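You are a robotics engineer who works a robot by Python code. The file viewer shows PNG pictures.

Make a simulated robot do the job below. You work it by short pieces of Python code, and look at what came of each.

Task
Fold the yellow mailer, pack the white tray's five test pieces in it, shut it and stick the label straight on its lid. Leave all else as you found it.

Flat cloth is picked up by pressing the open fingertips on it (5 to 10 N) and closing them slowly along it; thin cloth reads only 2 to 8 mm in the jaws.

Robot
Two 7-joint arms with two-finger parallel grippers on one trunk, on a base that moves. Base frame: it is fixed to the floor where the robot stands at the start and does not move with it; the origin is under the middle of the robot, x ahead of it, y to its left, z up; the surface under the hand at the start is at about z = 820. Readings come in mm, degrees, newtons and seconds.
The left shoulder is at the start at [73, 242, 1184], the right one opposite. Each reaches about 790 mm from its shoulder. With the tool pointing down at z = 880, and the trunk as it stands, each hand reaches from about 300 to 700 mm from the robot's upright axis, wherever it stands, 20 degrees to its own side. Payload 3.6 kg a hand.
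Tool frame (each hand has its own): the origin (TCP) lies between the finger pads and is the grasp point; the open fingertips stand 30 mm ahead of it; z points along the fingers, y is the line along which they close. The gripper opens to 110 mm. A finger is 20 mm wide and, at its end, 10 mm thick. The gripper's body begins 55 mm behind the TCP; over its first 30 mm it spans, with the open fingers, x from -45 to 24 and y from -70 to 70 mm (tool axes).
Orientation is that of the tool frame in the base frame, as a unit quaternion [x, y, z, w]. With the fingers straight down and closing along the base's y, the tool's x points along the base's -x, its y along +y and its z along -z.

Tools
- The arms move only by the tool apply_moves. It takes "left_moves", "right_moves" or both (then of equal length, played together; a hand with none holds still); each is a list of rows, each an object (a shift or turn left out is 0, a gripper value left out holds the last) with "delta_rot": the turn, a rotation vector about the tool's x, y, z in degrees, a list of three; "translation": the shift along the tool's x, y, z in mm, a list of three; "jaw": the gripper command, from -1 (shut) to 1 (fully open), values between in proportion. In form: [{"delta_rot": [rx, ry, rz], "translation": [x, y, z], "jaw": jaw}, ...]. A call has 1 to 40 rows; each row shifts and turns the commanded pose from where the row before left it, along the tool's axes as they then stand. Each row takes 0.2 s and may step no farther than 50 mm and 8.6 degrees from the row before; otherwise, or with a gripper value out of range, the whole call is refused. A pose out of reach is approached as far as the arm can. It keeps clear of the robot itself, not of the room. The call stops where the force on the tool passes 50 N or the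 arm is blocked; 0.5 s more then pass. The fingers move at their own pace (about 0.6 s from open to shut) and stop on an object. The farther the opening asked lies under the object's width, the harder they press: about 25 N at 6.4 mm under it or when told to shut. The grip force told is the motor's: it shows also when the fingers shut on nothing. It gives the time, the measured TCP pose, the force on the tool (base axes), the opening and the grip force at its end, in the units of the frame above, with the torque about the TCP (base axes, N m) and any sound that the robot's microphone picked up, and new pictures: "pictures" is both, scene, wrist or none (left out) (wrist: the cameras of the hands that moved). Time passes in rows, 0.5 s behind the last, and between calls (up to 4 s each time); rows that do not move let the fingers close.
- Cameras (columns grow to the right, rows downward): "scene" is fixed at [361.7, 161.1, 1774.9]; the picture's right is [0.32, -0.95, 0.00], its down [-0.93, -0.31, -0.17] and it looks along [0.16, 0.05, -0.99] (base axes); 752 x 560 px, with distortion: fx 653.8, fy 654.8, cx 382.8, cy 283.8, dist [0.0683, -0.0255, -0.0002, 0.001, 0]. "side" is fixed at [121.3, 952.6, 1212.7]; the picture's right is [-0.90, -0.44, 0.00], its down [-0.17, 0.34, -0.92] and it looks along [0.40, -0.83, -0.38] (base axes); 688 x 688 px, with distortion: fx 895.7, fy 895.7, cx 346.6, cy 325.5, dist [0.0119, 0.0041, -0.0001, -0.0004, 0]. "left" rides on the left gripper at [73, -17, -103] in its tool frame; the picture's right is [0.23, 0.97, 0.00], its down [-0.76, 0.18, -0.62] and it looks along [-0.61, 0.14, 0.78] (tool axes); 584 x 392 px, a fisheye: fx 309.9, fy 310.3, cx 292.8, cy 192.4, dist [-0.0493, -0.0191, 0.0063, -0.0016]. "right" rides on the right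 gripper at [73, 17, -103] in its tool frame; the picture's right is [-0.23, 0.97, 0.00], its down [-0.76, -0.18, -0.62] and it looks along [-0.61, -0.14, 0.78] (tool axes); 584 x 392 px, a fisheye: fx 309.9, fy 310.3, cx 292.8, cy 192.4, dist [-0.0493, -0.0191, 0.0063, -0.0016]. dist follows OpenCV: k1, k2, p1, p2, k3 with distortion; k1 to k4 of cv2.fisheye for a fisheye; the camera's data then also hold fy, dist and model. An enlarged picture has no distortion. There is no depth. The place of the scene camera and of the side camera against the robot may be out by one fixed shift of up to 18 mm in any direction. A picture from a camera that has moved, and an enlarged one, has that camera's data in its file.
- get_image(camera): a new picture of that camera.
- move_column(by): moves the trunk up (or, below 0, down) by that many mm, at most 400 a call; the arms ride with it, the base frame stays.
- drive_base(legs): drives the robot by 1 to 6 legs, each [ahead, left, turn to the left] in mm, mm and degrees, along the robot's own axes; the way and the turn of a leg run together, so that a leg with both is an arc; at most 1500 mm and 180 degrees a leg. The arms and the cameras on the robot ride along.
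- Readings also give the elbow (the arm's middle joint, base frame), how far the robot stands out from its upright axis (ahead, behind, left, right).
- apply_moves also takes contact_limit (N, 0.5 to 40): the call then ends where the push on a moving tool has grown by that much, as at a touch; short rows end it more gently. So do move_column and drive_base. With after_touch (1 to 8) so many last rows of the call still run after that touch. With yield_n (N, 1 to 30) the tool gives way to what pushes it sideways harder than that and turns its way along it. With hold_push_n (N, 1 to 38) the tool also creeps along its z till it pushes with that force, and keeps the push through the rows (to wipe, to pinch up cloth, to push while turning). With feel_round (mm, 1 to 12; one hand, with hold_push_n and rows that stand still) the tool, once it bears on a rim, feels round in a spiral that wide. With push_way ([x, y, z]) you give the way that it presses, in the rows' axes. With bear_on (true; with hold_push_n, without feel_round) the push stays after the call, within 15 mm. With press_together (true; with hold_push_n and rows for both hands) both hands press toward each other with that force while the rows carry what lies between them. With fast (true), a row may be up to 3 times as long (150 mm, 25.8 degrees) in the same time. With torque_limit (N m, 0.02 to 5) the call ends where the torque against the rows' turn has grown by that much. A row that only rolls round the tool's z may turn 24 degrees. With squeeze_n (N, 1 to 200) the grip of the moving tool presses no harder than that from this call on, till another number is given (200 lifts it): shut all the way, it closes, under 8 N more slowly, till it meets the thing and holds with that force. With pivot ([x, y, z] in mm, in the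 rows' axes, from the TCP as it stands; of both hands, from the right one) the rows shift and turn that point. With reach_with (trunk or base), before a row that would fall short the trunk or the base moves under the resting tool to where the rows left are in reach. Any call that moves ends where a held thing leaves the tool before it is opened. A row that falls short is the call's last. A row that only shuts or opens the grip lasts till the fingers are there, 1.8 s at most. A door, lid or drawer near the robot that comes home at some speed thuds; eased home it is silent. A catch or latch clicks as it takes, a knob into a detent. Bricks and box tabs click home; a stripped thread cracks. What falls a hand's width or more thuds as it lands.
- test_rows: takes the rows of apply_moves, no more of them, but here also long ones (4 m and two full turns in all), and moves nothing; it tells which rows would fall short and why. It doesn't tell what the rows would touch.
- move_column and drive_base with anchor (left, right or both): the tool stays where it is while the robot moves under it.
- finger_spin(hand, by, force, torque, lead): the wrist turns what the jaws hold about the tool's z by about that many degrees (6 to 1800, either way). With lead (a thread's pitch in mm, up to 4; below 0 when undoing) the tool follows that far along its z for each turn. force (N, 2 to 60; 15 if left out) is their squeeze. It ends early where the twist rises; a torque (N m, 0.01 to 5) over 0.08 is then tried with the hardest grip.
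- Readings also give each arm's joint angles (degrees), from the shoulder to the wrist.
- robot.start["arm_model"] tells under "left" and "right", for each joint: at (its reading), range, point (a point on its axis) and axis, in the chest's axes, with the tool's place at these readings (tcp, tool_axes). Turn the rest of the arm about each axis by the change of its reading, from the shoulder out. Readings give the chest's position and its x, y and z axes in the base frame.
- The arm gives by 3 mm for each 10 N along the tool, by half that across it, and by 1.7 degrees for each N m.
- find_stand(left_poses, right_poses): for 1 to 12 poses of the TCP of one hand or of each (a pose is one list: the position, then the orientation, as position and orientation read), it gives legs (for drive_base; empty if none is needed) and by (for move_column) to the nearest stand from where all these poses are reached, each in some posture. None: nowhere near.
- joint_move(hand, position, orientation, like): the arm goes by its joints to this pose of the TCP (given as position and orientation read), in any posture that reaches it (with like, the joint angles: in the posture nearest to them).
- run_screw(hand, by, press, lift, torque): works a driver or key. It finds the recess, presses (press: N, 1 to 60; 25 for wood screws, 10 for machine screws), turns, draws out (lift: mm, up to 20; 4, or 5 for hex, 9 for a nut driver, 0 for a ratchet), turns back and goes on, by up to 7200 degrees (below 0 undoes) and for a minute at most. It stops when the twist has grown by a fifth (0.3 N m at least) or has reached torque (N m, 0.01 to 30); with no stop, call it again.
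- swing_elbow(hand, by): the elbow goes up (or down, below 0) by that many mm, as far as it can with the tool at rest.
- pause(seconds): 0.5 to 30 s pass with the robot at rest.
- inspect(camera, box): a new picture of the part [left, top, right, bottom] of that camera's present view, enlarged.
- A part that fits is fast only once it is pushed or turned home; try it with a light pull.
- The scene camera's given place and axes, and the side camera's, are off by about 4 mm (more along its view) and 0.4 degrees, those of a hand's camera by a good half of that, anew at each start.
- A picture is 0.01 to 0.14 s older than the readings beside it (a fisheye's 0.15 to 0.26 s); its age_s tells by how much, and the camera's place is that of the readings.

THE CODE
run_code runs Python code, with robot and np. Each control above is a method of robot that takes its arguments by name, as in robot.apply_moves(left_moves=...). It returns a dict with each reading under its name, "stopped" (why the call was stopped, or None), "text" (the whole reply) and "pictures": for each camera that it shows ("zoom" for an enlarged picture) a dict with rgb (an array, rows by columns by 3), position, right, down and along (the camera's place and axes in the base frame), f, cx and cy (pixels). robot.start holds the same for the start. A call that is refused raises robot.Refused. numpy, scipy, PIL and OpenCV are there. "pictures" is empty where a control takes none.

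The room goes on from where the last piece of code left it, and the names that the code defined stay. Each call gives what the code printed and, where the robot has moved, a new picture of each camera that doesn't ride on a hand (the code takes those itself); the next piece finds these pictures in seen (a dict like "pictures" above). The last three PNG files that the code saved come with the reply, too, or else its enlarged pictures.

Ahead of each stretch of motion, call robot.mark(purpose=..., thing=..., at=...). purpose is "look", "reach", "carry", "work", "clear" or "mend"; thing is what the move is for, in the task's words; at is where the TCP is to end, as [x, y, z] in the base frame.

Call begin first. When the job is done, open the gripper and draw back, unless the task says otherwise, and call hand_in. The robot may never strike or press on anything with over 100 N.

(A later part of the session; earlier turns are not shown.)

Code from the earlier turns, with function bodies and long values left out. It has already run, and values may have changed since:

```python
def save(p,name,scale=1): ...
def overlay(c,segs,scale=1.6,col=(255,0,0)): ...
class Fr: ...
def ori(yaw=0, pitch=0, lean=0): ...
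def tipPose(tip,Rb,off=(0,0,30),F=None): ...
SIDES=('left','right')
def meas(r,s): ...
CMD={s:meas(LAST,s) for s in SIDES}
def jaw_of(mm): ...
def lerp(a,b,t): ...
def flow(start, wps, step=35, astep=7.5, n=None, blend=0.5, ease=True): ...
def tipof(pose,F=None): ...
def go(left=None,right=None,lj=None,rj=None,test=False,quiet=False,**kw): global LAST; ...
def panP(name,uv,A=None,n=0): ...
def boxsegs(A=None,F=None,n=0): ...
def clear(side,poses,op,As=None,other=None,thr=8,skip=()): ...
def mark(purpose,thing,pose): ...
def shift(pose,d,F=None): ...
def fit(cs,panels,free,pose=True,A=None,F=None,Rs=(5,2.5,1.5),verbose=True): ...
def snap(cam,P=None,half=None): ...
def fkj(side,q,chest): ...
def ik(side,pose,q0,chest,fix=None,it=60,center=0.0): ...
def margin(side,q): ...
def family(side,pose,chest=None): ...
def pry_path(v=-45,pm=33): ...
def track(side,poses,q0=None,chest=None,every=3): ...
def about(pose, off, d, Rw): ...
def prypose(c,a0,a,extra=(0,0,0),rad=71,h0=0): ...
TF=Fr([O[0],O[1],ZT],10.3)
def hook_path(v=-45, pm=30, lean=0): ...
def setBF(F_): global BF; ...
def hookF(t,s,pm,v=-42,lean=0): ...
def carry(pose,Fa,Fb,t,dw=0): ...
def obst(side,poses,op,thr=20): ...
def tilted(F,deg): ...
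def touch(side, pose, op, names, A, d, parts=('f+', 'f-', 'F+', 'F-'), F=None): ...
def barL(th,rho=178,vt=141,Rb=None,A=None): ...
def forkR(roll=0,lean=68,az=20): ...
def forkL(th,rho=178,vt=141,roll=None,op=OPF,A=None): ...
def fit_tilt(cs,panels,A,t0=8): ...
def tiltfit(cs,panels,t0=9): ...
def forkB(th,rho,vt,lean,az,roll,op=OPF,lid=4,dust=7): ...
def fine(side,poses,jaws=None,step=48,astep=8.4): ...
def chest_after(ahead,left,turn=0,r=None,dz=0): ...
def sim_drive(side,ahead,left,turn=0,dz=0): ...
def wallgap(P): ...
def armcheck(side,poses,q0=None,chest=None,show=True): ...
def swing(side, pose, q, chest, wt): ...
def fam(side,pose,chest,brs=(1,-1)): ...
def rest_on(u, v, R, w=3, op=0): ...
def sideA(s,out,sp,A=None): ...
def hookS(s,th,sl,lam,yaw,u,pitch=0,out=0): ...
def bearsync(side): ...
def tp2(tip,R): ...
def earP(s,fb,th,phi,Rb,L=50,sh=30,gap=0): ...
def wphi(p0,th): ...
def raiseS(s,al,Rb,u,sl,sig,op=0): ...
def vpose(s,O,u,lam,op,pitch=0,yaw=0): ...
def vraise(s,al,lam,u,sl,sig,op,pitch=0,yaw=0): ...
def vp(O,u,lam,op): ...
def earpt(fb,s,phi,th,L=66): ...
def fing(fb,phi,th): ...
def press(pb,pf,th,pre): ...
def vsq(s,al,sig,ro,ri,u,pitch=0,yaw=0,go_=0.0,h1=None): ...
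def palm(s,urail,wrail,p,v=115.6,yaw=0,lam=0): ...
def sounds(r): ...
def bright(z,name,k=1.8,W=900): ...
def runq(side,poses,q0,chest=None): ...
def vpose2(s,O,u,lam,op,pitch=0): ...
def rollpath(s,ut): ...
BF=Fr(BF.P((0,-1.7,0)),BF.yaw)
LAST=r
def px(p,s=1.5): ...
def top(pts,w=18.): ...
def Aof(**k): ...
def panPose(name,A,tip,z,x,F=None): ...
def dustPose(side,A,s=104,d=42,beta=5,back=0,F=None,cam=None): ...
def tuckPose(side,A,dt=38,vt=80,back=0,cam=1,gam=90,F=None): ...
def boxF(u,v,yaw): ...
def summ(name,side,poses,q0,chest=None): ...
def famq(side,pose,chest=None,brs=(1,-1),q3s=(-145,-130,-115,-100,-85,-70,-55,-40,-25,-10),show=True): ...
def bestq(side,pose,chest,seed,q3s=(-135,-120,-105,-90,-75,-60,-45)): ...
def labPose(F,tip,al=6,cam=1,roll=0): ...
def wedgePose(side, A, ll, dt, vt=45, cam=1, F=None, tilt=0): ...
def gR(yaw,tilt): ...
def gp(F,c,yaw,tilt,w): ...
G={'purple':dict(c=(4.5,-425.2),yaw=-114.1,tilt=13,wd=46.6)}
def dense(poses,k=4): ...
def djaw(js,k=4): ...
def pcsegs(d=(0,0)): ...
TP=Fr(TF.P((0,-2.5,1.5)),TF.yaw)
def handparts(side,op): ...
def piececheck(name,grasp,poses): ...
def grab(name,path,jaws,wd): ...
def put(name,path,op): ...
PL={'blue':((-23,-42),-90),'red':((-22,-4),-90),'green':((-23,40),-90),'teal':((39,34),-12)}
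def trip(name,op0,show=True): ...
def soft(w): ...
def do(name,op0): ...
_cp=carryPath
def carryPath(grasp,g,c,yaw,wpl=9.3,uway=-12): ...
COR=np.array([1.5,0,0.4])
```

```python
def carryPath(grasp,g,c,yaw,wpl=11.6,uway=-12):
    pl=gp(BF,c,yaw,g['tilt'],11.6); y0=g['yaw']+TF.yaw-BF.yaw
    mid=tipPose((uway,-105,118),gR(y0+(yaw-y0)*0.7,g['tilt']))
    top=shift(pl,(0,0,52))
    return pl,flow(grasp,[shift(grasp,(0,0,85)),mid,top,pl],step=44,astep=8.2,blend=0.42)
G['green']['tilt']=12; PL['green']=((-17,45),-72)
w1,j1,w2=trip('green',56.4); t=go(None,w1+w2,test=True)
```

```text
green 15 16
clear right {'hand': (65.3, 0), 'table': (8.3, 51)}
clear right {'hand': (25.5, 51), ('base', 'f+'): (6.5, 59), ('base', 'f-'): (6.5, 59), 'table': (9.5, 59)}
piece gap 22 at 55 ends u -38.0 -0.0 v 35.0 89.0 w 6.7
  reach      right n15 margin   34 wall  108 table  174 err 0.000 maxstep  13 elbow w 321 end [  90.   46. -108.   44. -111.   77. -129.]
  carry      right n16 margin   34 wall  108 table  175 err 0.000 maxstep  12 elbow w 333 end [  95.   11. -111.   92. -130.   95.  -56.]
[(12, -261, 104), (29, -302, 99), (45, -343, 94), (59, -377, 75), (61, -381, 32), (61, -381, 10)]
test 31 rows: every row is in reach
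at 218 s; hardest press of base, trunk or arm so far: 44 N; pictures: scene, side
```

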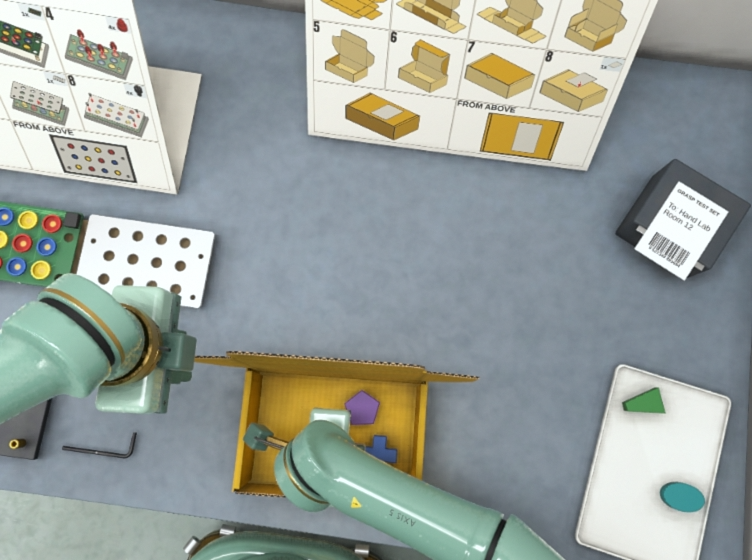

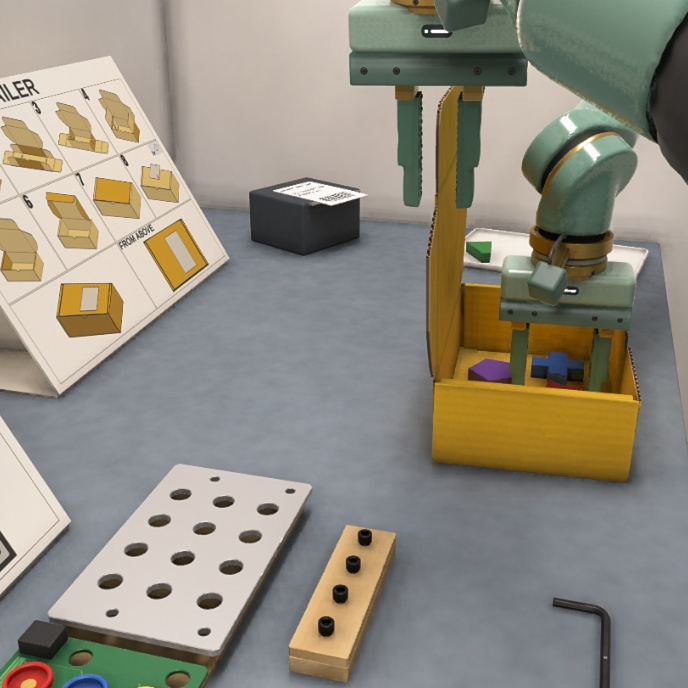

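```python
do('green',56.4)
```

```text
green 15 16
clear right {'hand': (65.3, 0), 'table': (8.3, 51)}
clear right {'hand': (25.5, 51), ('base', 'f+'): (6.5, 59), ('base', 'f-'): (6.5, 59), 'table': (9.5, 59)}
piece gap 22 at 55 ends u -38.0 -0.0 v 35.0 89.0 w 6.7
  reach      right n15 margin   34 wall  108 table  174 err 0.000 maxstep  13 elbow w 321 end [  90.   46. -108.   44. -111.   77. -129.]
  carry      right n16 margin   34 wall  108 table  175 err 0.000 maxstep  12 elbow w 333 end [  95.   11. -111.   92. -130.   95.  -56.]
[(12, -261, 104), (29, -302, 99), (45, -343, 94), (59, -377, 75), (61, -381, 32), (61, -381, 10)]
test 33 rows: every row is in reach
  right tip [  79.  -442.4    9.8] err [ 0.1  1.4 -0.6] 0.4 deg F [ 0.  -0.3  2.3] T [ 0.06 -0.01  0.  ] open 34.7 grip 19.0 q [91.3, 46.3, -110.6, 46.0, -109.2, 75.7, -127.0]
  stopped: None ['time: 221.7', "right joints allow a turn about the tool's z of: [300.0, -40.0]", 'hardest press of base, trunk or arm so far: 44 N', 'stops so far: 2, the hardest at 62 N']
held
  right tip [-20.3  44.2   8.9] err [-3.6  0.2 -2.7] 0.4 deg F [-0.5  0.2 -0.2] T [ 0.04 -0.05  0.01] open 45.4 grip 0.0 q [93.4, 10.8, -110.0, 92.6, -131.5, 96.5, -55.7]
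  stopped: None ['time: 225.8', "right joints allow a turn about the tool's z of: [250.0, -120.0]", 'hardest press of base, trunk or arm so far: 44 N', 'stops so far: 2, the hardest at 62 N']
[]
at 226 s; hardest press of base, trunk or arm so far: 44 N; pictures: scene, side, s1.png
```

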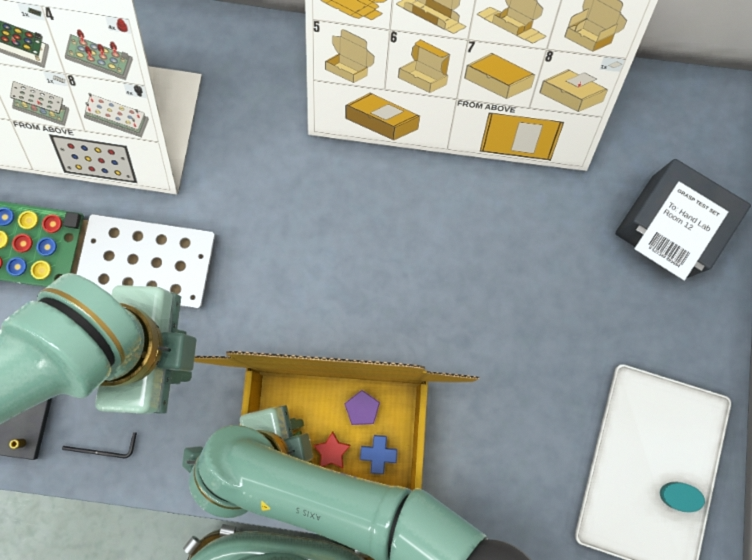

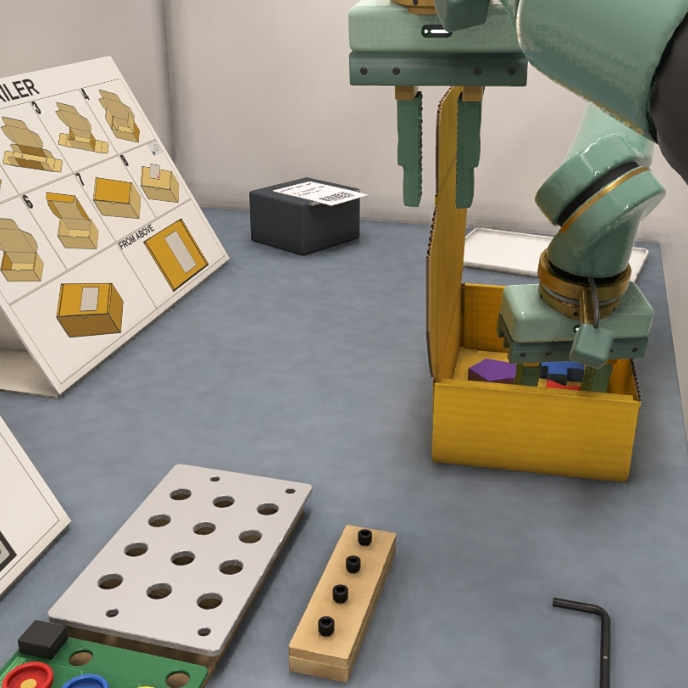

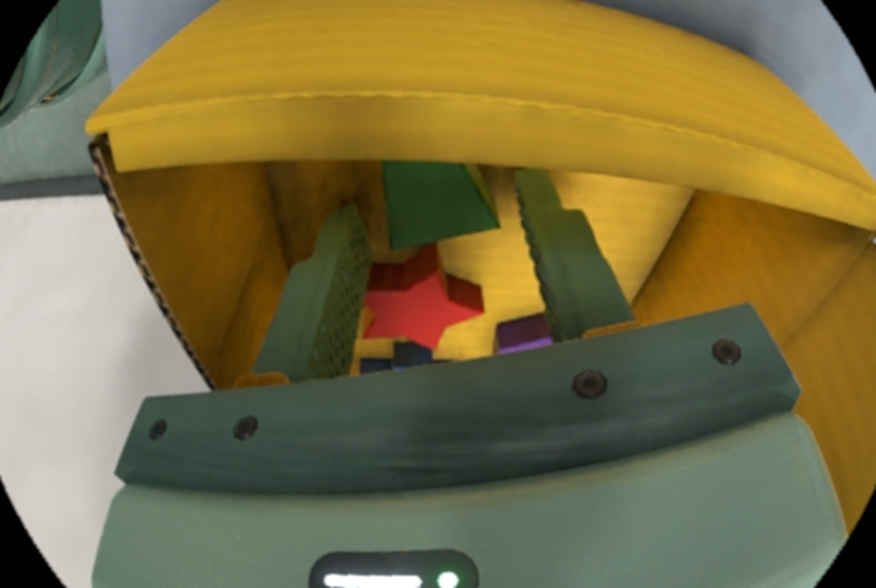

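```python
def trip(name,op0,show=True):
    g=G[name]; gr=gp(TP,g['c'],g['yaw'],g['tilt'],8.5); grc=shift(gr,COR)
    p0=CMD['right']; Rm=lerp(p0,grc,0.35)[1]
    up=shift(p0,(0,0,55)); mid=tipPose((-20,-85,118),BF.R.T@Rm)
    w1=flow(p0,[up,mid,shift(grc,(0,0,85)),grc],step=44,astep=8.2,blend=0.42)
    j1=[jaw_of(op0)]*5+[jaw_of(g['op'])]*(len(w1)-5)
    pl,w2=carryPath(grc,g,*PL[name],uway=-12)
    if show:
        print(name,len(w1),len(w2)); clear('right',dense(w1),djaw(j1),thr=12,other=(CMD['left'],24)); clear('right',dense(w2),g['wd']+10,other=(CMD['left'],24),thr=12); piececheck(name,grc,dense(w2))
        q=summ('reach','right',w1,np.array(LAST['right_joint angles'])); summ('carry','right',w2,q)
        print([tuple(int(x) for x in TF.inv(p[0]+p[1][:,2]*30)) for p in w1[-6:]],[tuple(int(x) for x in tipof(p)) for p in w2[-7:]])
    return w1,j1,w2
COR=np.array([1.0,-0.5,0.5]); PL['teal']=((39,36),-12)
w1,j1,w2=trip('teal',45.4); t=go(None,w1+w2,test=True)
```

```text
teal 16 16
clear right {'hand': (24.1, 3), 'table': (8.3, 59)}
clear right {'hand': (51.9, 52), ('lid', 'bulge'): (10.4, 59), ('base', 'f+'): (6.4, 59), ('base', 'f-'): (6.4, 59), 'table': (9.4, 59)}
piece gap 11 at 59 ends u 13.0 64.0 v 17.0 53.0 w 6.6
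  reach      right n16 margin   29 wall   52 table  173 err 0.000 maxstep   8 elbow w 345 end [  95.   69. -112.   76. -121.   80.  -99.]
  carry      right n16 margin   28 wall   51 table  174 err 0.000 maxstep   8 elbow w 335 end [  95.   16. -111.   91. -131.   80. -113.]
[(-61, -300, 102), (-61, -343, 100), (-61, -387, 97), (-61, -420, 75), (-61, -423, 32), (-61, -423, 10)] [(-14, -140, 114), (-5, -97, 109), (5, -57, 99), (20, -18, 84), (34, 19, 69), (40, 35, 33), (40, 35, 11)]
test 32 rows: every row is in reach
at 226 s; hardest press of base, trunk or arm so far: 44 N; pictures: scene, side
```

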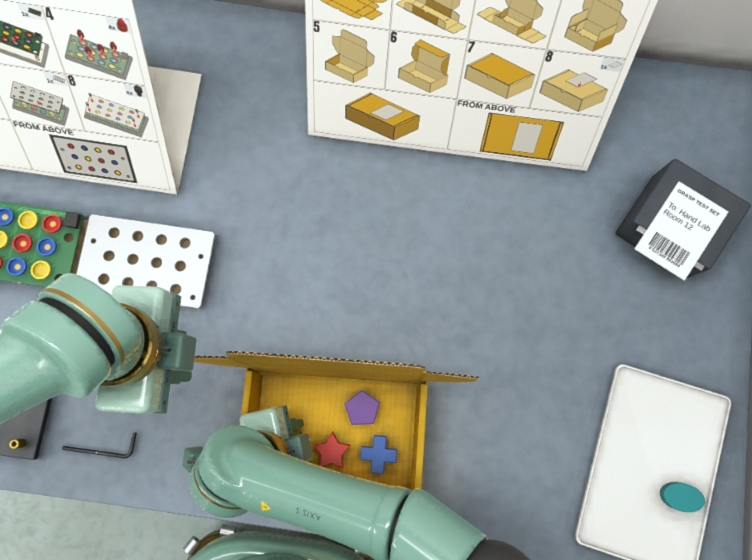

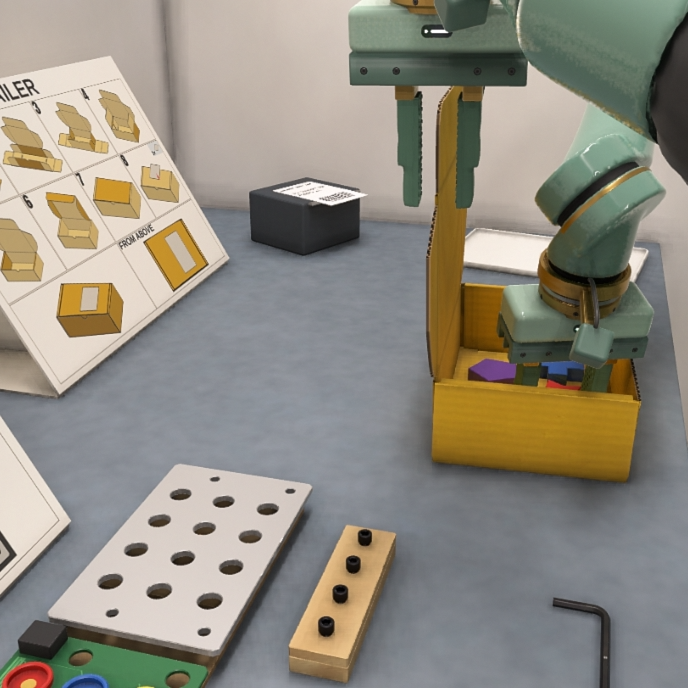

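```python
do('teal',45.4)
```

```text
teal 16 16
clear right {'hand': (24.1, 3), 'table': (8.3, 59)}
clear right {'hand': (51.9, 52), ('lid', 'bulge'): (10.4, 59), ('base', 'f+'): (6.4, 59), ('base', 'f-'): (6.4, 59), 'table': (9.4, 59)}
piece gap 11 at 59 ends u 13.0 64.0 v 17.0 53.0 w 6.6
  reach      right n16 margin   29 wall   52 table  173 err 0.000 maxstep   8 elbow w 345 end [  95.   69. -112.   76. -121.   80.  -99.]
  carry      right n16 margin   28 wall   51 table  174 err 0.000 maxstep   8 elbow w 335 end [  95.   16. -111.   91. -131.   80. -113.]
[(-61, -300, 102), (-61, -343, 100), (-61, -387, 97), (-61, -420, 75), (-61, -423, 32), (-61, -423, 10)] [(-14, -140, 114), (-5, -97, 109), (5, -57, 99), (20, -18, 84), (34, 19, 69), (40, 35, 33), (40, 35, 11)]
test 34 rows: every row is in reach
  right tip [ -46.6 -476.3    9.7] err [-0.4  0.4 -0.8] 0.1 deg F [-1.1 -0.1 -0.7] T [-0.01  0.   -0.01] open 36.0 grip 15.1 q [98.8, 68.9, -118.3, 76.7, -119.1, 77.5, -97.1]
  stopped: None ['time: 230.1', "right joints allow a turn about the tool's z of: [270.0, -80.0]", 'hardest press of base, trunk or arm so far: 44 N', 'stops so far: 2, the hardest at 62 N']
held
  right tip [38.4 35.   8.6] err [-1.6 -0.6 -3. ] 0.4 deg F [0.3 1.1 0.2] T [ 0.02 -0.    0.  ] open 44.1 grip 0.0 q [95.7, 15.7, -112.9, 91.5, -129.9, 78.4, -111.4]
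  stopped: None ['time: 234.4', "right joints allow a turn about the tool's z of: [310.0, -70.0]", 'hardest press of base, trunk or arm so far: 44 N', 'stops so far: 2, the hardest at 62 N']
[]
at 234 s; hardest press of base, trunk or arm so far: 44 N; pictures: scene, side, s1.png
```

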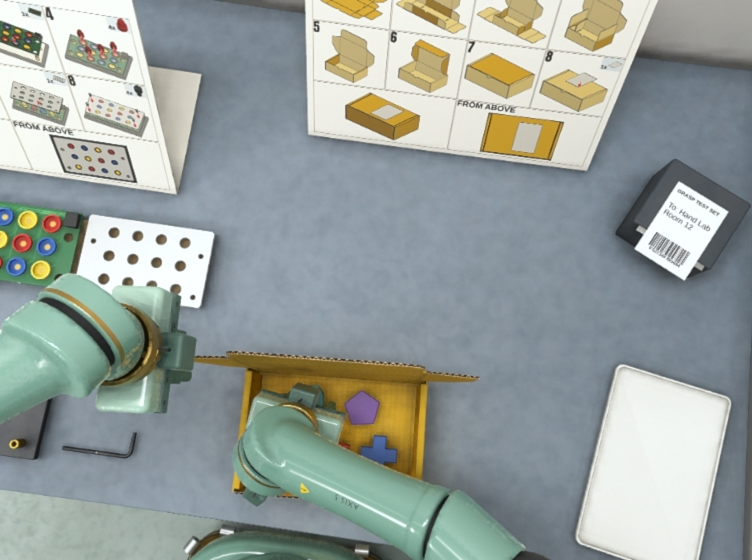

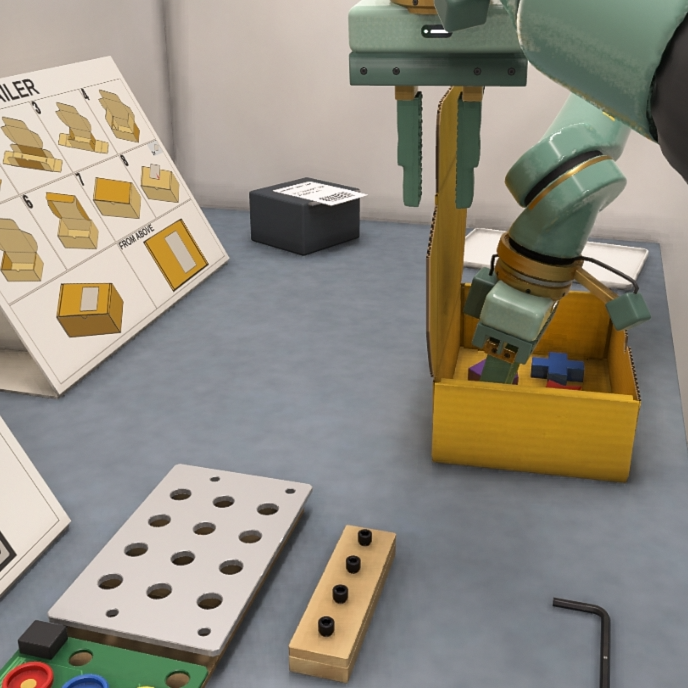

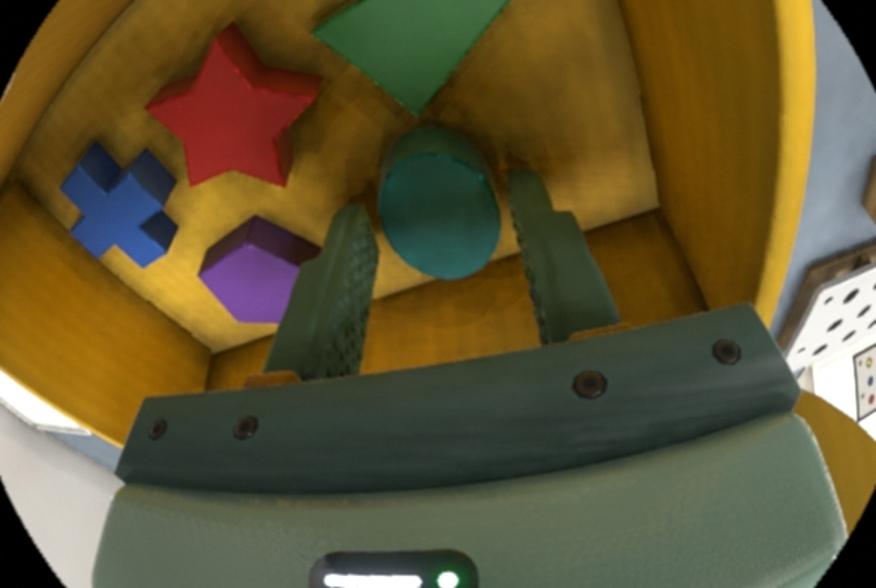

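```python
A0=Aof()
preR=dustPose('right',A0,d=45,beta=-2,back=42)
p0=CMD['right']
w=flow(p0,[shift(p0,(-5,0,55)),tipPose((-5,-70,165),ori(-45,8,0)),tipPose((25,-158,235),ori(-85,2,0)),preR],step=42,astep=8,blend=0.45)
j=[jaw_of(44)]*3+[jaw_of(24)]*(len(w)-3)
clear('right',dense(w),djaw(j),thr=15,other=(CMD['left'],24)); summ('r','right',w,np.array(LAST['right_joint angles']))
t=go(None,w,None,j,test=True)
print(tipof(preR))
```

```text
clear right {('lid', 'bulge'): (14.7, 0), 'hand': (47.8, 3), ('dustR', 'f+'): (14.8, 45)}
  r          right n13 margin   34 wall  147 table  194 err 0.000 maxstep  13 elbow w 442 end [ 116.   33. -107.   73. -110.  111.  -91.]
test 13 rows: every row is in reach
[  84.33111836 -151.22991244  218.63446334]
at 234 s; hardest press of base, trunk or arm so far: 44 N; pictures: scene, side
```

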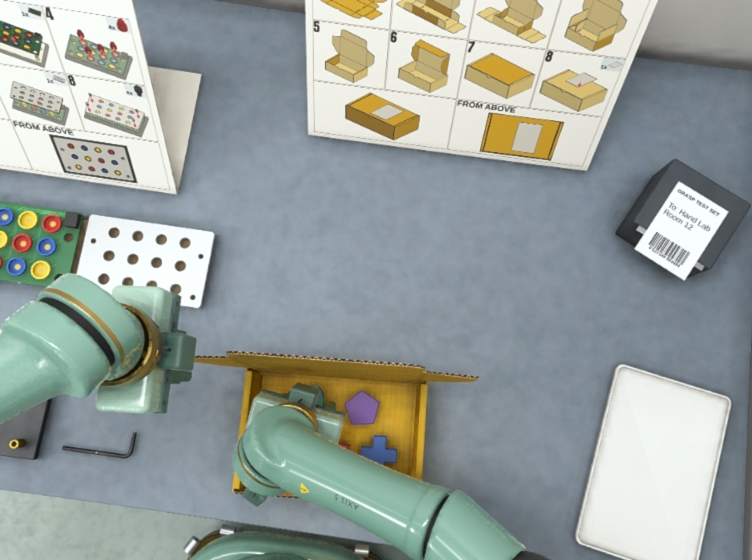

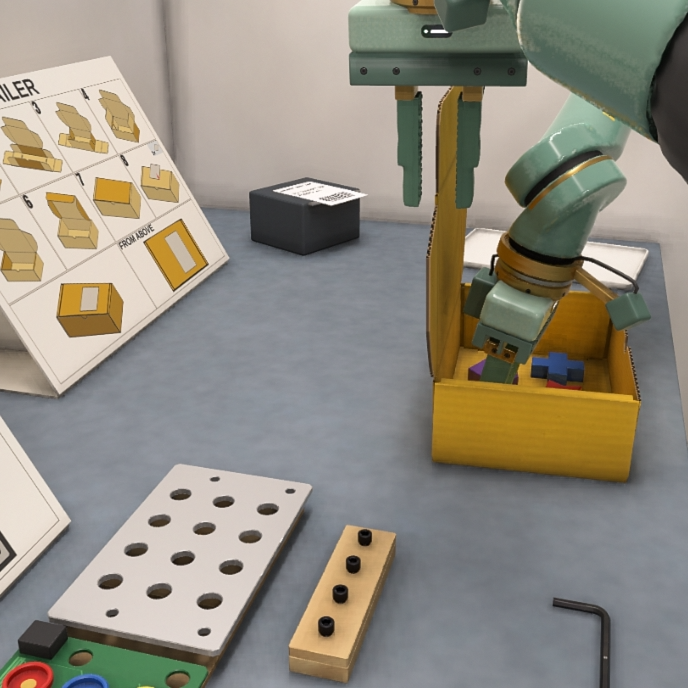

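```python
mark('reach','yellow mailer: right dust flap',preR)
r=go(None,w,None,j)
cr=snap('right'); cl=snap('left')
overlay(cr,boxsegs(),1.7).save('s1.png'); overlay(cl,boxsegs(),1.7).save('s2.png')
sc=snap('scene',(0,0,60),170); sd=snap('side',(0,0,120),230)
for cs,nm in (([sc,sd],'fixed'),([cr],'right'),([cl],'left')):
    print(nm); Fn,An=fit(cs,['base','front','back','lid','tuck','dustL','dustR','outL','outR'],['lid'])
    print('   dust pts',[BF.inv(Fn.P(panP(k,(147.8+115,sg*150),An))).round(1) for k,sg in (('dustL',1),('dustR',-1))])
```

```text
right tip [  83.1 -151.   216. ] err [-1.2  0.3 -2.6] 0.1 deg F [-0.7  0.3 -0.1] T [-0.01 -0.02  0.02] open 24.6 grip 0.0 q [115.9, 33.2, -106.4, 74.0, -110.6, 110.9, -90.8]
  stopped: None ['time: 237.5', "right joints allow a turn about the tool's z of: [280.0, -80.0]", 'hardest press of base, trunk or arm so far: 44 N', 'stops so far: 2, the hardest at 62 N']
fixed
fit n {'base': 0, 'front': 63, 'back': 0, 'lid': 0, 'tuck': 47, 'dustL': 48, 'dustR': 18, 'outL': 31, 'outR': 10} med 0.34 d [-0.07  0.97 -0.03] {'lid': np.float64(-0.4)} yaw 14.34
   dust pts [array([ 83.5, 150.9, 187.7]), array([  83.1, -149.1,  187.7])]
right
fit n {'base': 0, 'front': 14, 'back': 0, 'lid': 0, 'tuck': 8, 'dustL': 0, 'dustR': 27, 'outL': 0, 'outR': 12} med 0.26 d [ 3.96 -1.34 -0.23] {'lid': np.float64(0.8)} yaw 14.14
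   dust pts [array([ 85.6, 148.3, 187.7]), array([  84.2, -151.7,  187.7])]
left
fit n {'base': 0, 'front': 34, 'back': 0, 'lid': 0, 'tuck': 4, 'dustL': 26, 'dustR': 0, 'outL': 17, 'outR': 2} med 0.16 d [-0.84  0.06 -0.39] {'lid': np.float64(-0.5)} yaw 13.99
   dust pts [array([ 83.8, 149.5, 187.7]), array([  81.5, -150.5,  187.7])]
at 237 s; hardest press of base, trunk or arm so far: 44 N; pictures: scene, side, s1.png, s2.png
```

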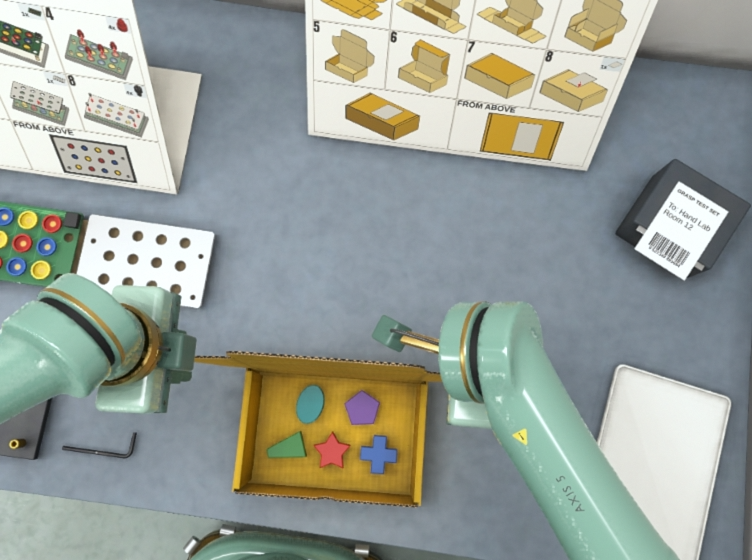

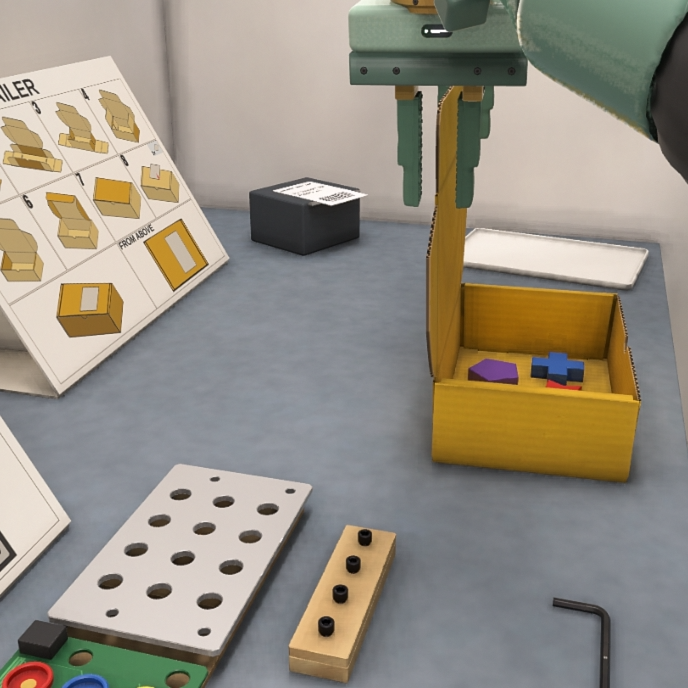

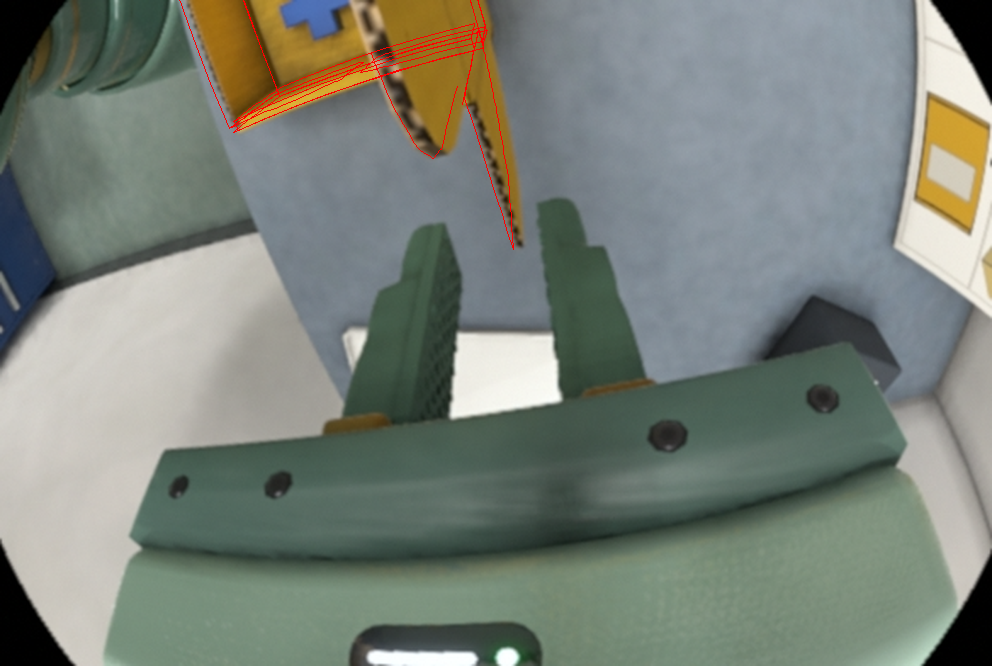

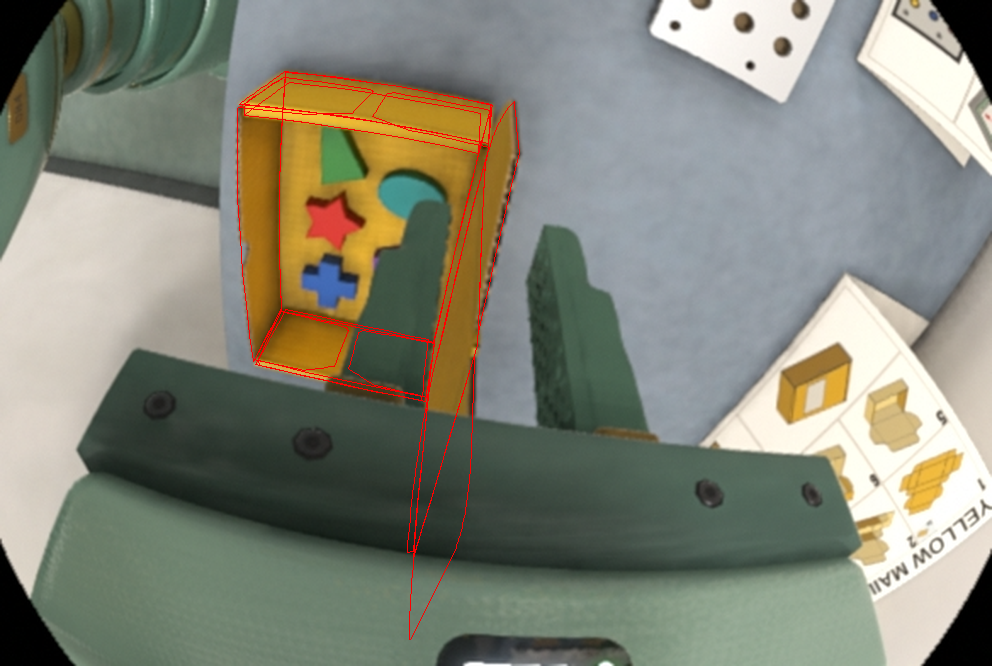

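```python
DP={'left':dict(d=45,beta=9),'right':dict(d=45,beta=-2)}
FO={'left':Fr(BF.P((0.5,-0.5,0)),BF.yaw),'right':Fr(BF.P((0.8,-1.3,0)),BF.yaw)}
def dp(side,fl,lid,back=0): return dustPose(side,Aof(dustL=fl,dustR=fl,lid=lid),back=back,F=FO[side],**DP[side])
W={}
for s in SIDES:
    w0=flow(CMD[s],[dp(s,0.6,-0.3,30),dp(s,0.6,-0.3)],step=20,n=4)
    w1=[dp(s,a,-0.3) for a in np.linspace(0.6,98,13)[1:]]
    w2=[dp(s,98,a) for a in np.linspace(0,35,6)[1:]]
    w3=[dp(s,98-5*i/3,a) for i,a in enumerate(np.linspace(35,56,4)[1:],1)] if s=='left' else []
    W[s]=(w0,w1,w2,w3)
    q=np.array(LAST[s+'_joint angles'])
    for nm,w in zip(('down','flap','lid','lid2'),W[s]):
        if w: q=summ(nm,s,w,q)
    As=[Aof(dustL=a,dustR=a) for a in np.linspace(0.6,98,13)[1:]]+[Aof(dustL=98,dustR=98,lid=a) for a in np.linspace(0,35,6)[1:]]+[Aof(dustL=95,dustR=95,lid=a) for a in np.linspace(35,56,4)[1:]]
    clear(s,w1+w2+w3,3,As,skip=('dustL','dustR'),thr=15)
t=go(sum(W['left'],[]),sum(W['right'],[]),test=True)
```

```text
down       left  n 4 margin   27 wall  999 table  242 err 0.000 maxstep   4 elbow w 310 end [  86.   16.  -63.   76.  124. -128.   16.]
  flap       left  n12 margin   33 wall  999 table  248 err 0.000 maxstep   9 elbow w 404 end [ 106.   10.  -94.   85.  125. -106.  120.]
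  lid        left  n 5 margin    5 wall  999 table  249 err 0.000 maxstep  11 elbow w 413 end [ 109.    5. -112.  119.   88. -108.  167.]
  lid2       left  n 3 margin   -4 wall  999 table  169 err 0.000 maxstep  11 elbow w 374 end [ 104.   -8. -129.  120.   82. -133. -164.]
clear left {('tuck', 'bulge'): (8.9, 12), ('outL', 'f+'): (14.0, 19), ('spL', 'f+'): (13.1, 19), ('inL', 'f+'): (13.1, 19)}
  down       right n 4 margin   40 wall  199 table  344 err 0.000 maxstep   2 elbow w 418 end [ 112.   34. -106.   75. -111.  106.  -88.]
  flap       right n12 margin   41 wall  182 table  338 err 0.000 maxstep   9 elbow w 406 end [ 108.   36.  -99.   87. -114.  110.   19.]
  lid        right n 5 margin   11 wall  110 table  272 err 0.000 maxstep  12 elbow w 369 end [ 101.   55. -102.  133. -152.   89.   63.]
clear right {('tuck', 'cam'): (11.2, 0), ('tuck', 'body'): (6.3, 14)}
test 24 rows: left hand would fall short: row 24 (row 24: the arm would meet the robot's body; short by 3.0 mm and 1.0 degrees; the last pose is in reach with the trunk moved by 50.0 mm; with reach_with the robot looks for a place from which the rows are in reach)
at 237 s; hardest press of base, trunk or arm so far: 44 N; pictures: scene, side
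```

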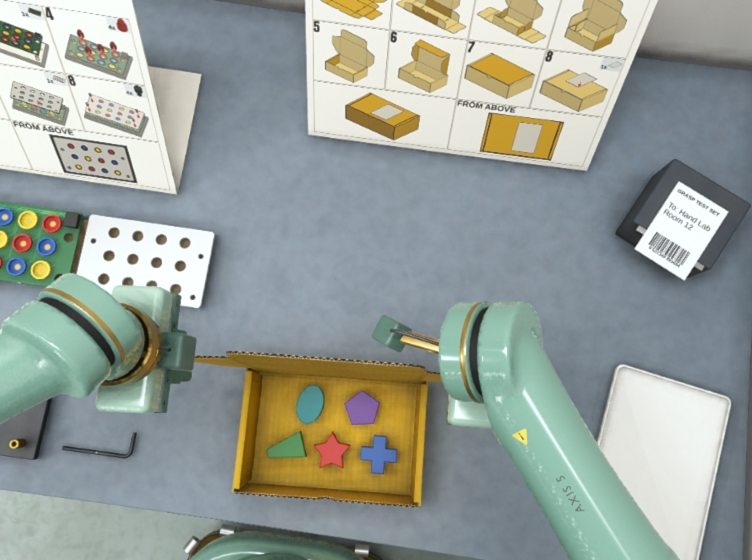

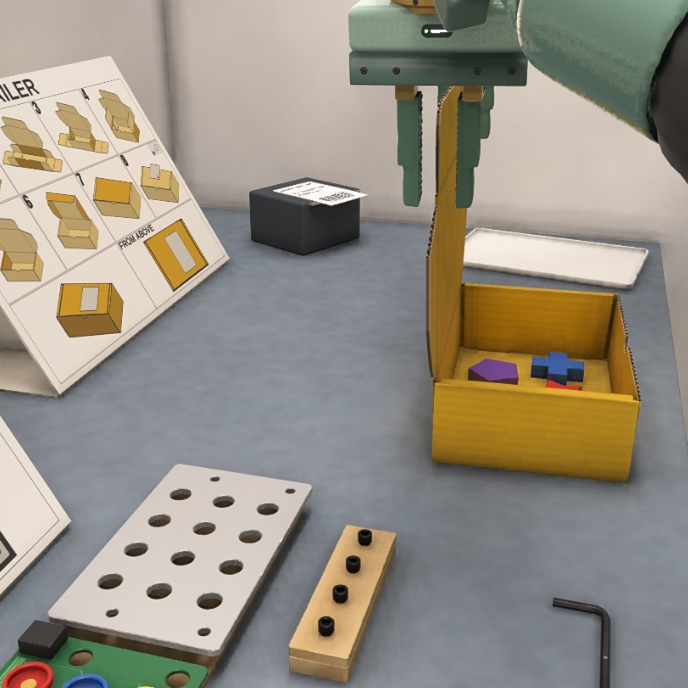

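```python
SL=45
def dp(side,fl,lid,back=0,sl=0):
    F=FO[side]; return dustPose(side,Aof(dustL=fl,dustR=fl,lid=lid),back=back,F=Fr(F.P((sl,0,0)),F.yaw),**DP[side])
for s in SIDES:
    w0=flow(CMD[s],[dp(s,0.6,-0.3,30),dp(s,0.6,-0.3)],step=20,n=4)
    w1=[dp(s,a,-0.3,sl=SL*np.sin(np.radians(min(a,90)))) for a in np.linspace(0.6,98,13)[1:]]
    w2=[dp(s,98,a,sl=SL) for a in np.linspace(0,35,6)[1:]]
    w3=[dp(s,98-5*i/3,a,sl=SL) for i,a in enumerate(np.linspace(35,56,4)[1:],1)] if s=='left' else []
    W[s]=(w0,w1,w2,w3)
    q=np.array(LAST[s+'_joint angles'])
    for nm,w in zip(('down','flap','lid','lid2'),W[s]):
        if w: q=summ(nm,s,w,q)
t=go(sum(W['left'],[]),sum(W['right'],[]),test=True)
F=Fr(BF.P((SL,0,0)),BF.yaw); A1=Aof(lid=50)
pD=W['left'][3][-1]; out=dp('left',93,56,back=42,sl=SL)
ext=[out,shift(out,(0,75,10)),tuckPose('left',A1,back=50,F=F),tuckPose('left',A1,F=F),tuckPose('left',Aof(lid=50,tuck=46),F=F),tuckPose('left',Aof(lid=50,tuck=92),F=F)]
t=go(sum(W['left'],[])+ext,None,test=True)
```

```text
down       left  n 4 margin   27 wall  999 table  242 err 0.000 maxstep   4 elbow w 310 end [  86.   16.  -63.   76.  124. -128.   16.]
  flap       left  n12 margin   30 wall  999 table  248 err 0.000 maxstep   8 elbow w 389 end [ 103.    7.  -91.   72.  123. -109.  112.]
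  lid        left  n 5 margin   17 wall  999 table  247 err 0.000 maxstep  12 elbow w 382 end [ 103.   10. -107.  112.   83. -108.  155.]
  lid2       left  n 3 margin   -2 wall  999 table  153 err 0.000 maxstep  10 elbow w 306 end [  90.    6. -116.  115.   65. -133.  174.]
  down       right n 4 margin   40 wall  199 table  344 err 0.000 maxstep   2 elbow w 418 end [ 112.   34. -106.   75. -111.  106.  -88.]
  flap       right n12 margin   41 wall  200 table  339 err 0.000 maxstep   9 elbow w 407 end [ 108.   29. -100.   72. -113.  110.   11.]
  lid        right n 5 margin   16 wall  125 table  272 err 0.000 maxstep  14 elbow w 369 end [ 101.   51. -101.  123. -148.   84.   59.]
test 24 rows: every row is in reach
test 30 rows: every row is in reach
at 237 s; hardest press of base, trunk or arm so far: 44 N; pictures: scene, side
```

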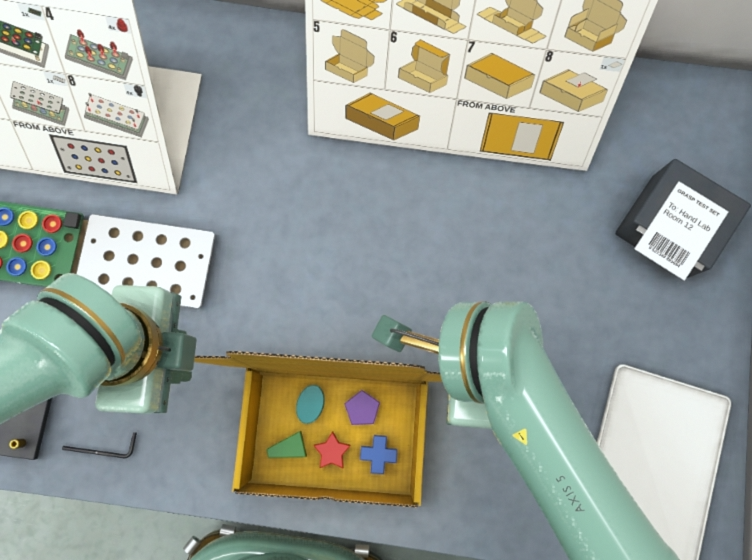

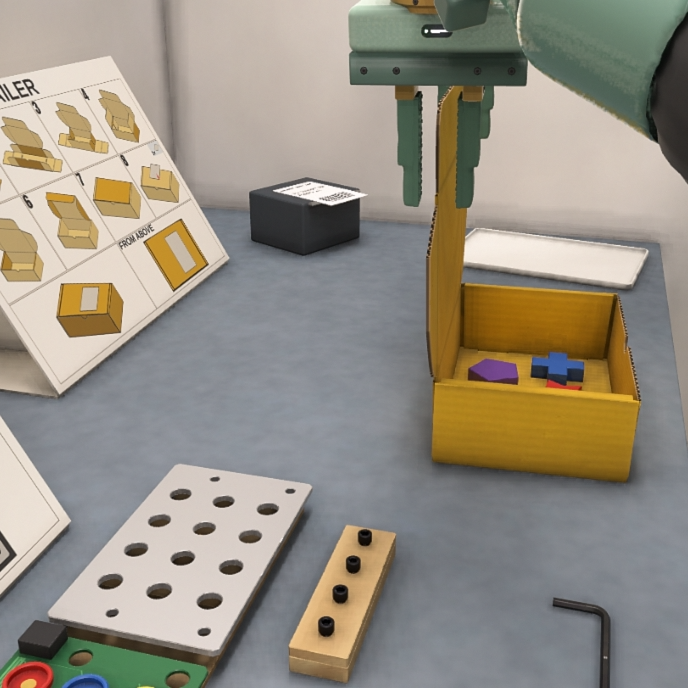

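```python
FO['right']=Fr(BF.P((0.8+1.2,-1.3-0.3,2.6)),BF.yaw)
eL=(meas(LAST,'left')[0]-CMD['left'][0])@BF.R; print('left err now',eL.round(1))
FO['left']=Fr(BF.P(np.array((0.5,-0.5,0))-eL),BF.yaw)
w0={s:flow(CMD[s],[dp(s,0.6,-0.3,30),dp(s,0.6,-0.3)],step=20,n=4) for s in SIDES}
for s in SIDES: clear(s,dense([CMD[s]]+w0[s]),24,thr=8)
mark('reach','yellow mailer: both dust flaps',w0['right'][-1])
r=go(w0['left']+[w0['left'][-1]]*2,w0['right']+[w0['right'][-1]]*2,[None]*5+[-1],[None]*5+[-1])
cr=snap('right'); cl=snap('left')
overlay(cr,boxsegs(),1.5).save('s1.png'); overlay(cl,boxsegs(),1.5).save('s2.png')
print([tipof(dustPose(s,Aof(),**DP[s])).round(1) for s in SIDES])
```

```text
left err now [-0.1  0.2  1.8]
clear left {}
clear right {}
  left tip [ 82.9 151.3 175.3] err [-0.7 -0.6  0.4] 0.4 deg F [ 0.1 -0.2  0.9] T [ 0.03 -0.03 -0.01] open 1.8 grip 24.3 q [81.6, 14.2, -56.8, 76.8, 122.7, -134.8, 19.8]
  right tip [  82.7 -152.5  176.8] err [-2.   1.9 -2.4] 0.3 deg F [-0.1 -0.7  0.7] T [0.01 0.06 0.03] open 2.5 grip 25.0 q [111.4, 34.2, -106.1, 75.5, -111.5, 106.1, -87.7]
  stopped: None ['time: 239.1', "left joints allow a turn about the tool's z of: [210.0, -200.0]", "right joints allow a turn about the tool's z of: [280.0, -80.0]", 'hardest press of base, trunk or arm so far: 44 N', 'stops so far: 2, the hardest at 62 N']
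[array([ 82.8, 152.7, 176.7]), array([  82.6, -152.7,  176.7])]
at 239 s; hardest press of base, trunk or arm so far: 44 N; pictures: scene, side, s1.png, s2.png
```

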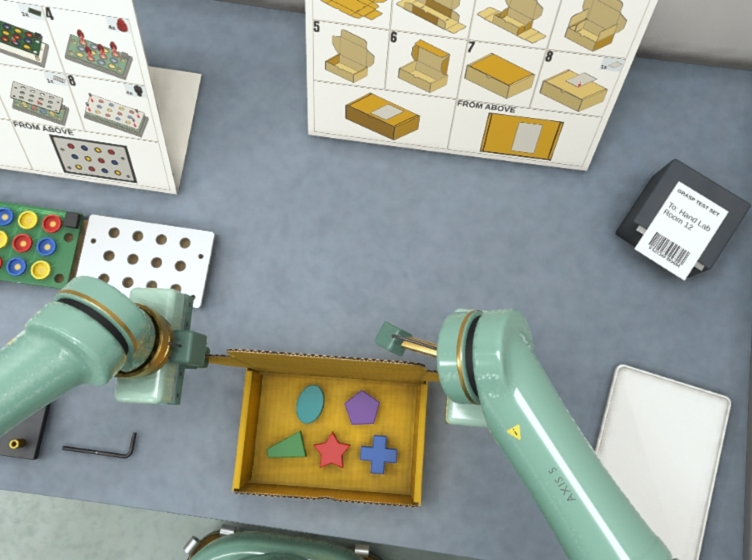

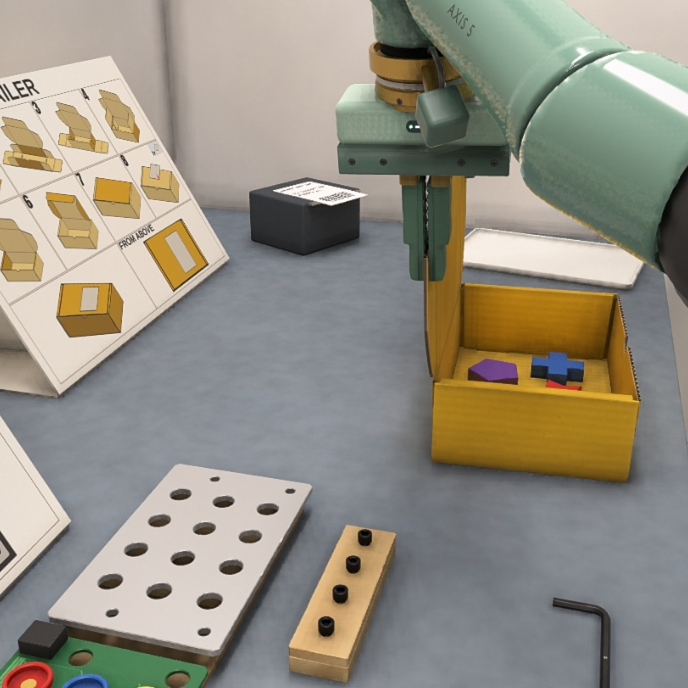

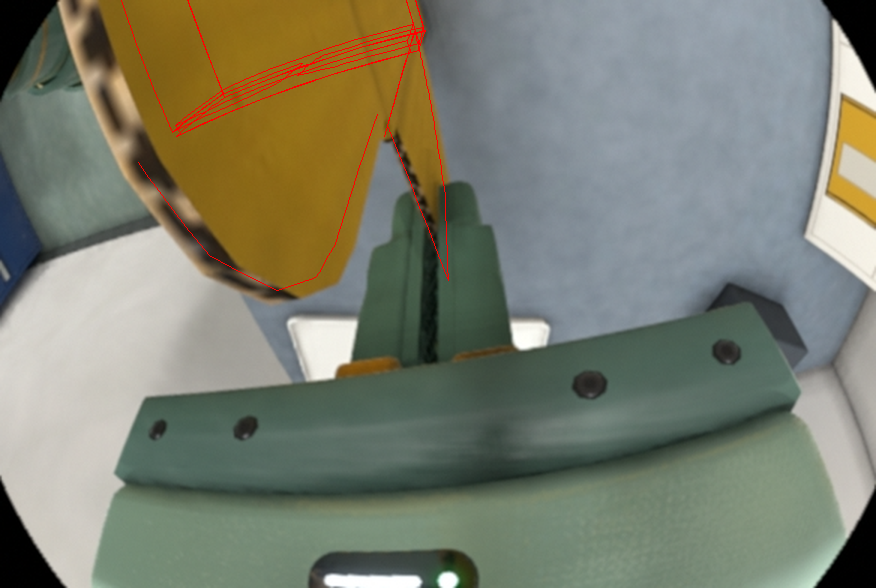

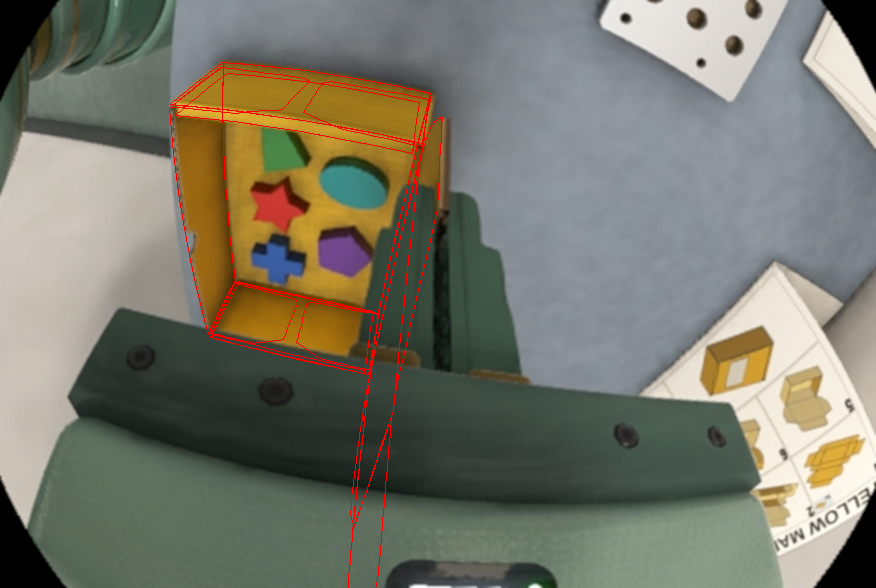

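```python
DP['right']['d']=43.2; FO['right']=Fr(FO['right'].P((0,-1.8,0)),BF.yaw)
DP['left']['d']=44.2; FO['left']=Fr(FO['left'].P((0,0.8,0)),BF.yaw)
for s in SIDES: print((dp(s,0.6,-0.3)[0]-CMD[s][0]).round(2))
aa=np.r_[0.6+97.4*np.cumsum([0.5]+[1]*12+[0.5])/13]
lift=[1.5]*12+[1.0,0.5]
w1={s:[shift(dp(s,a,-0.3,sl=SL*np.sin(np.radians(min(a,90)))),(0,0,h)) for a,h in zip(aa,lift)] for s in SIDES}
mark('work','yellow mailer: fold both dust flaps in',w1['right'][-1])
r=go(w1['left'],w1['right'])
BF0=BF; Fs=Fr(BF.P((SL,0,0)),BF.yaw); A1=Aof(dustL=98,dustR=98)
cr=snap('right'); cl=snap('left')
overlay(cr,boxsegs(A1,Fs),1.5).save('s1.png'); overlay(cl,boxsegs(A1,Fs),1.5).save('s2.png')
sd=snap('side',(45,0,120),230); overlay(sd,boxsegs(A1,Fs),1.4).save('s3.png')
```

```text
[ 0.01  0.   -0.  ]
[ 0.02  0.   -0.  ]
  left tip [ 85.3 101.2 177.9] err [ 0.3 -0.4  0.8] 0.3 deg F [ 1.6 -4.4 -0.3] T [ 0.06  0.05 -0.33] open 2.3 grip 24.6 q [96.5, 6.8, -80.5, 72.3, 119.4, -119.7, 116.5]
  right tip [  86.8 -103.8  179.1] err [-0.5  1.3 -2.4] 0.5 deg F [-1.2  4.2  0.6] T [0.05 0.01 0.27] open 2.6 grip 25.0 q [106.0, 28.7, -96.3, 71.5, -117.3, 113.6, 8.7]
  stopped: None ['time: 242.4', "left joints allow a turn about the tool's z of: [310.0, -90.0]", "right joints allow a turn about the tool's z of: [180.0, -180.0]", 'hardest press of base, trunk or arm so far: 44 N', 'stops so far: 2, the hardest at 62 N']
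at 242 s; hardest press of base, trunk or arm so far: 44 N; pictures: scene, side, s1.png, s2.png, s3.png
```

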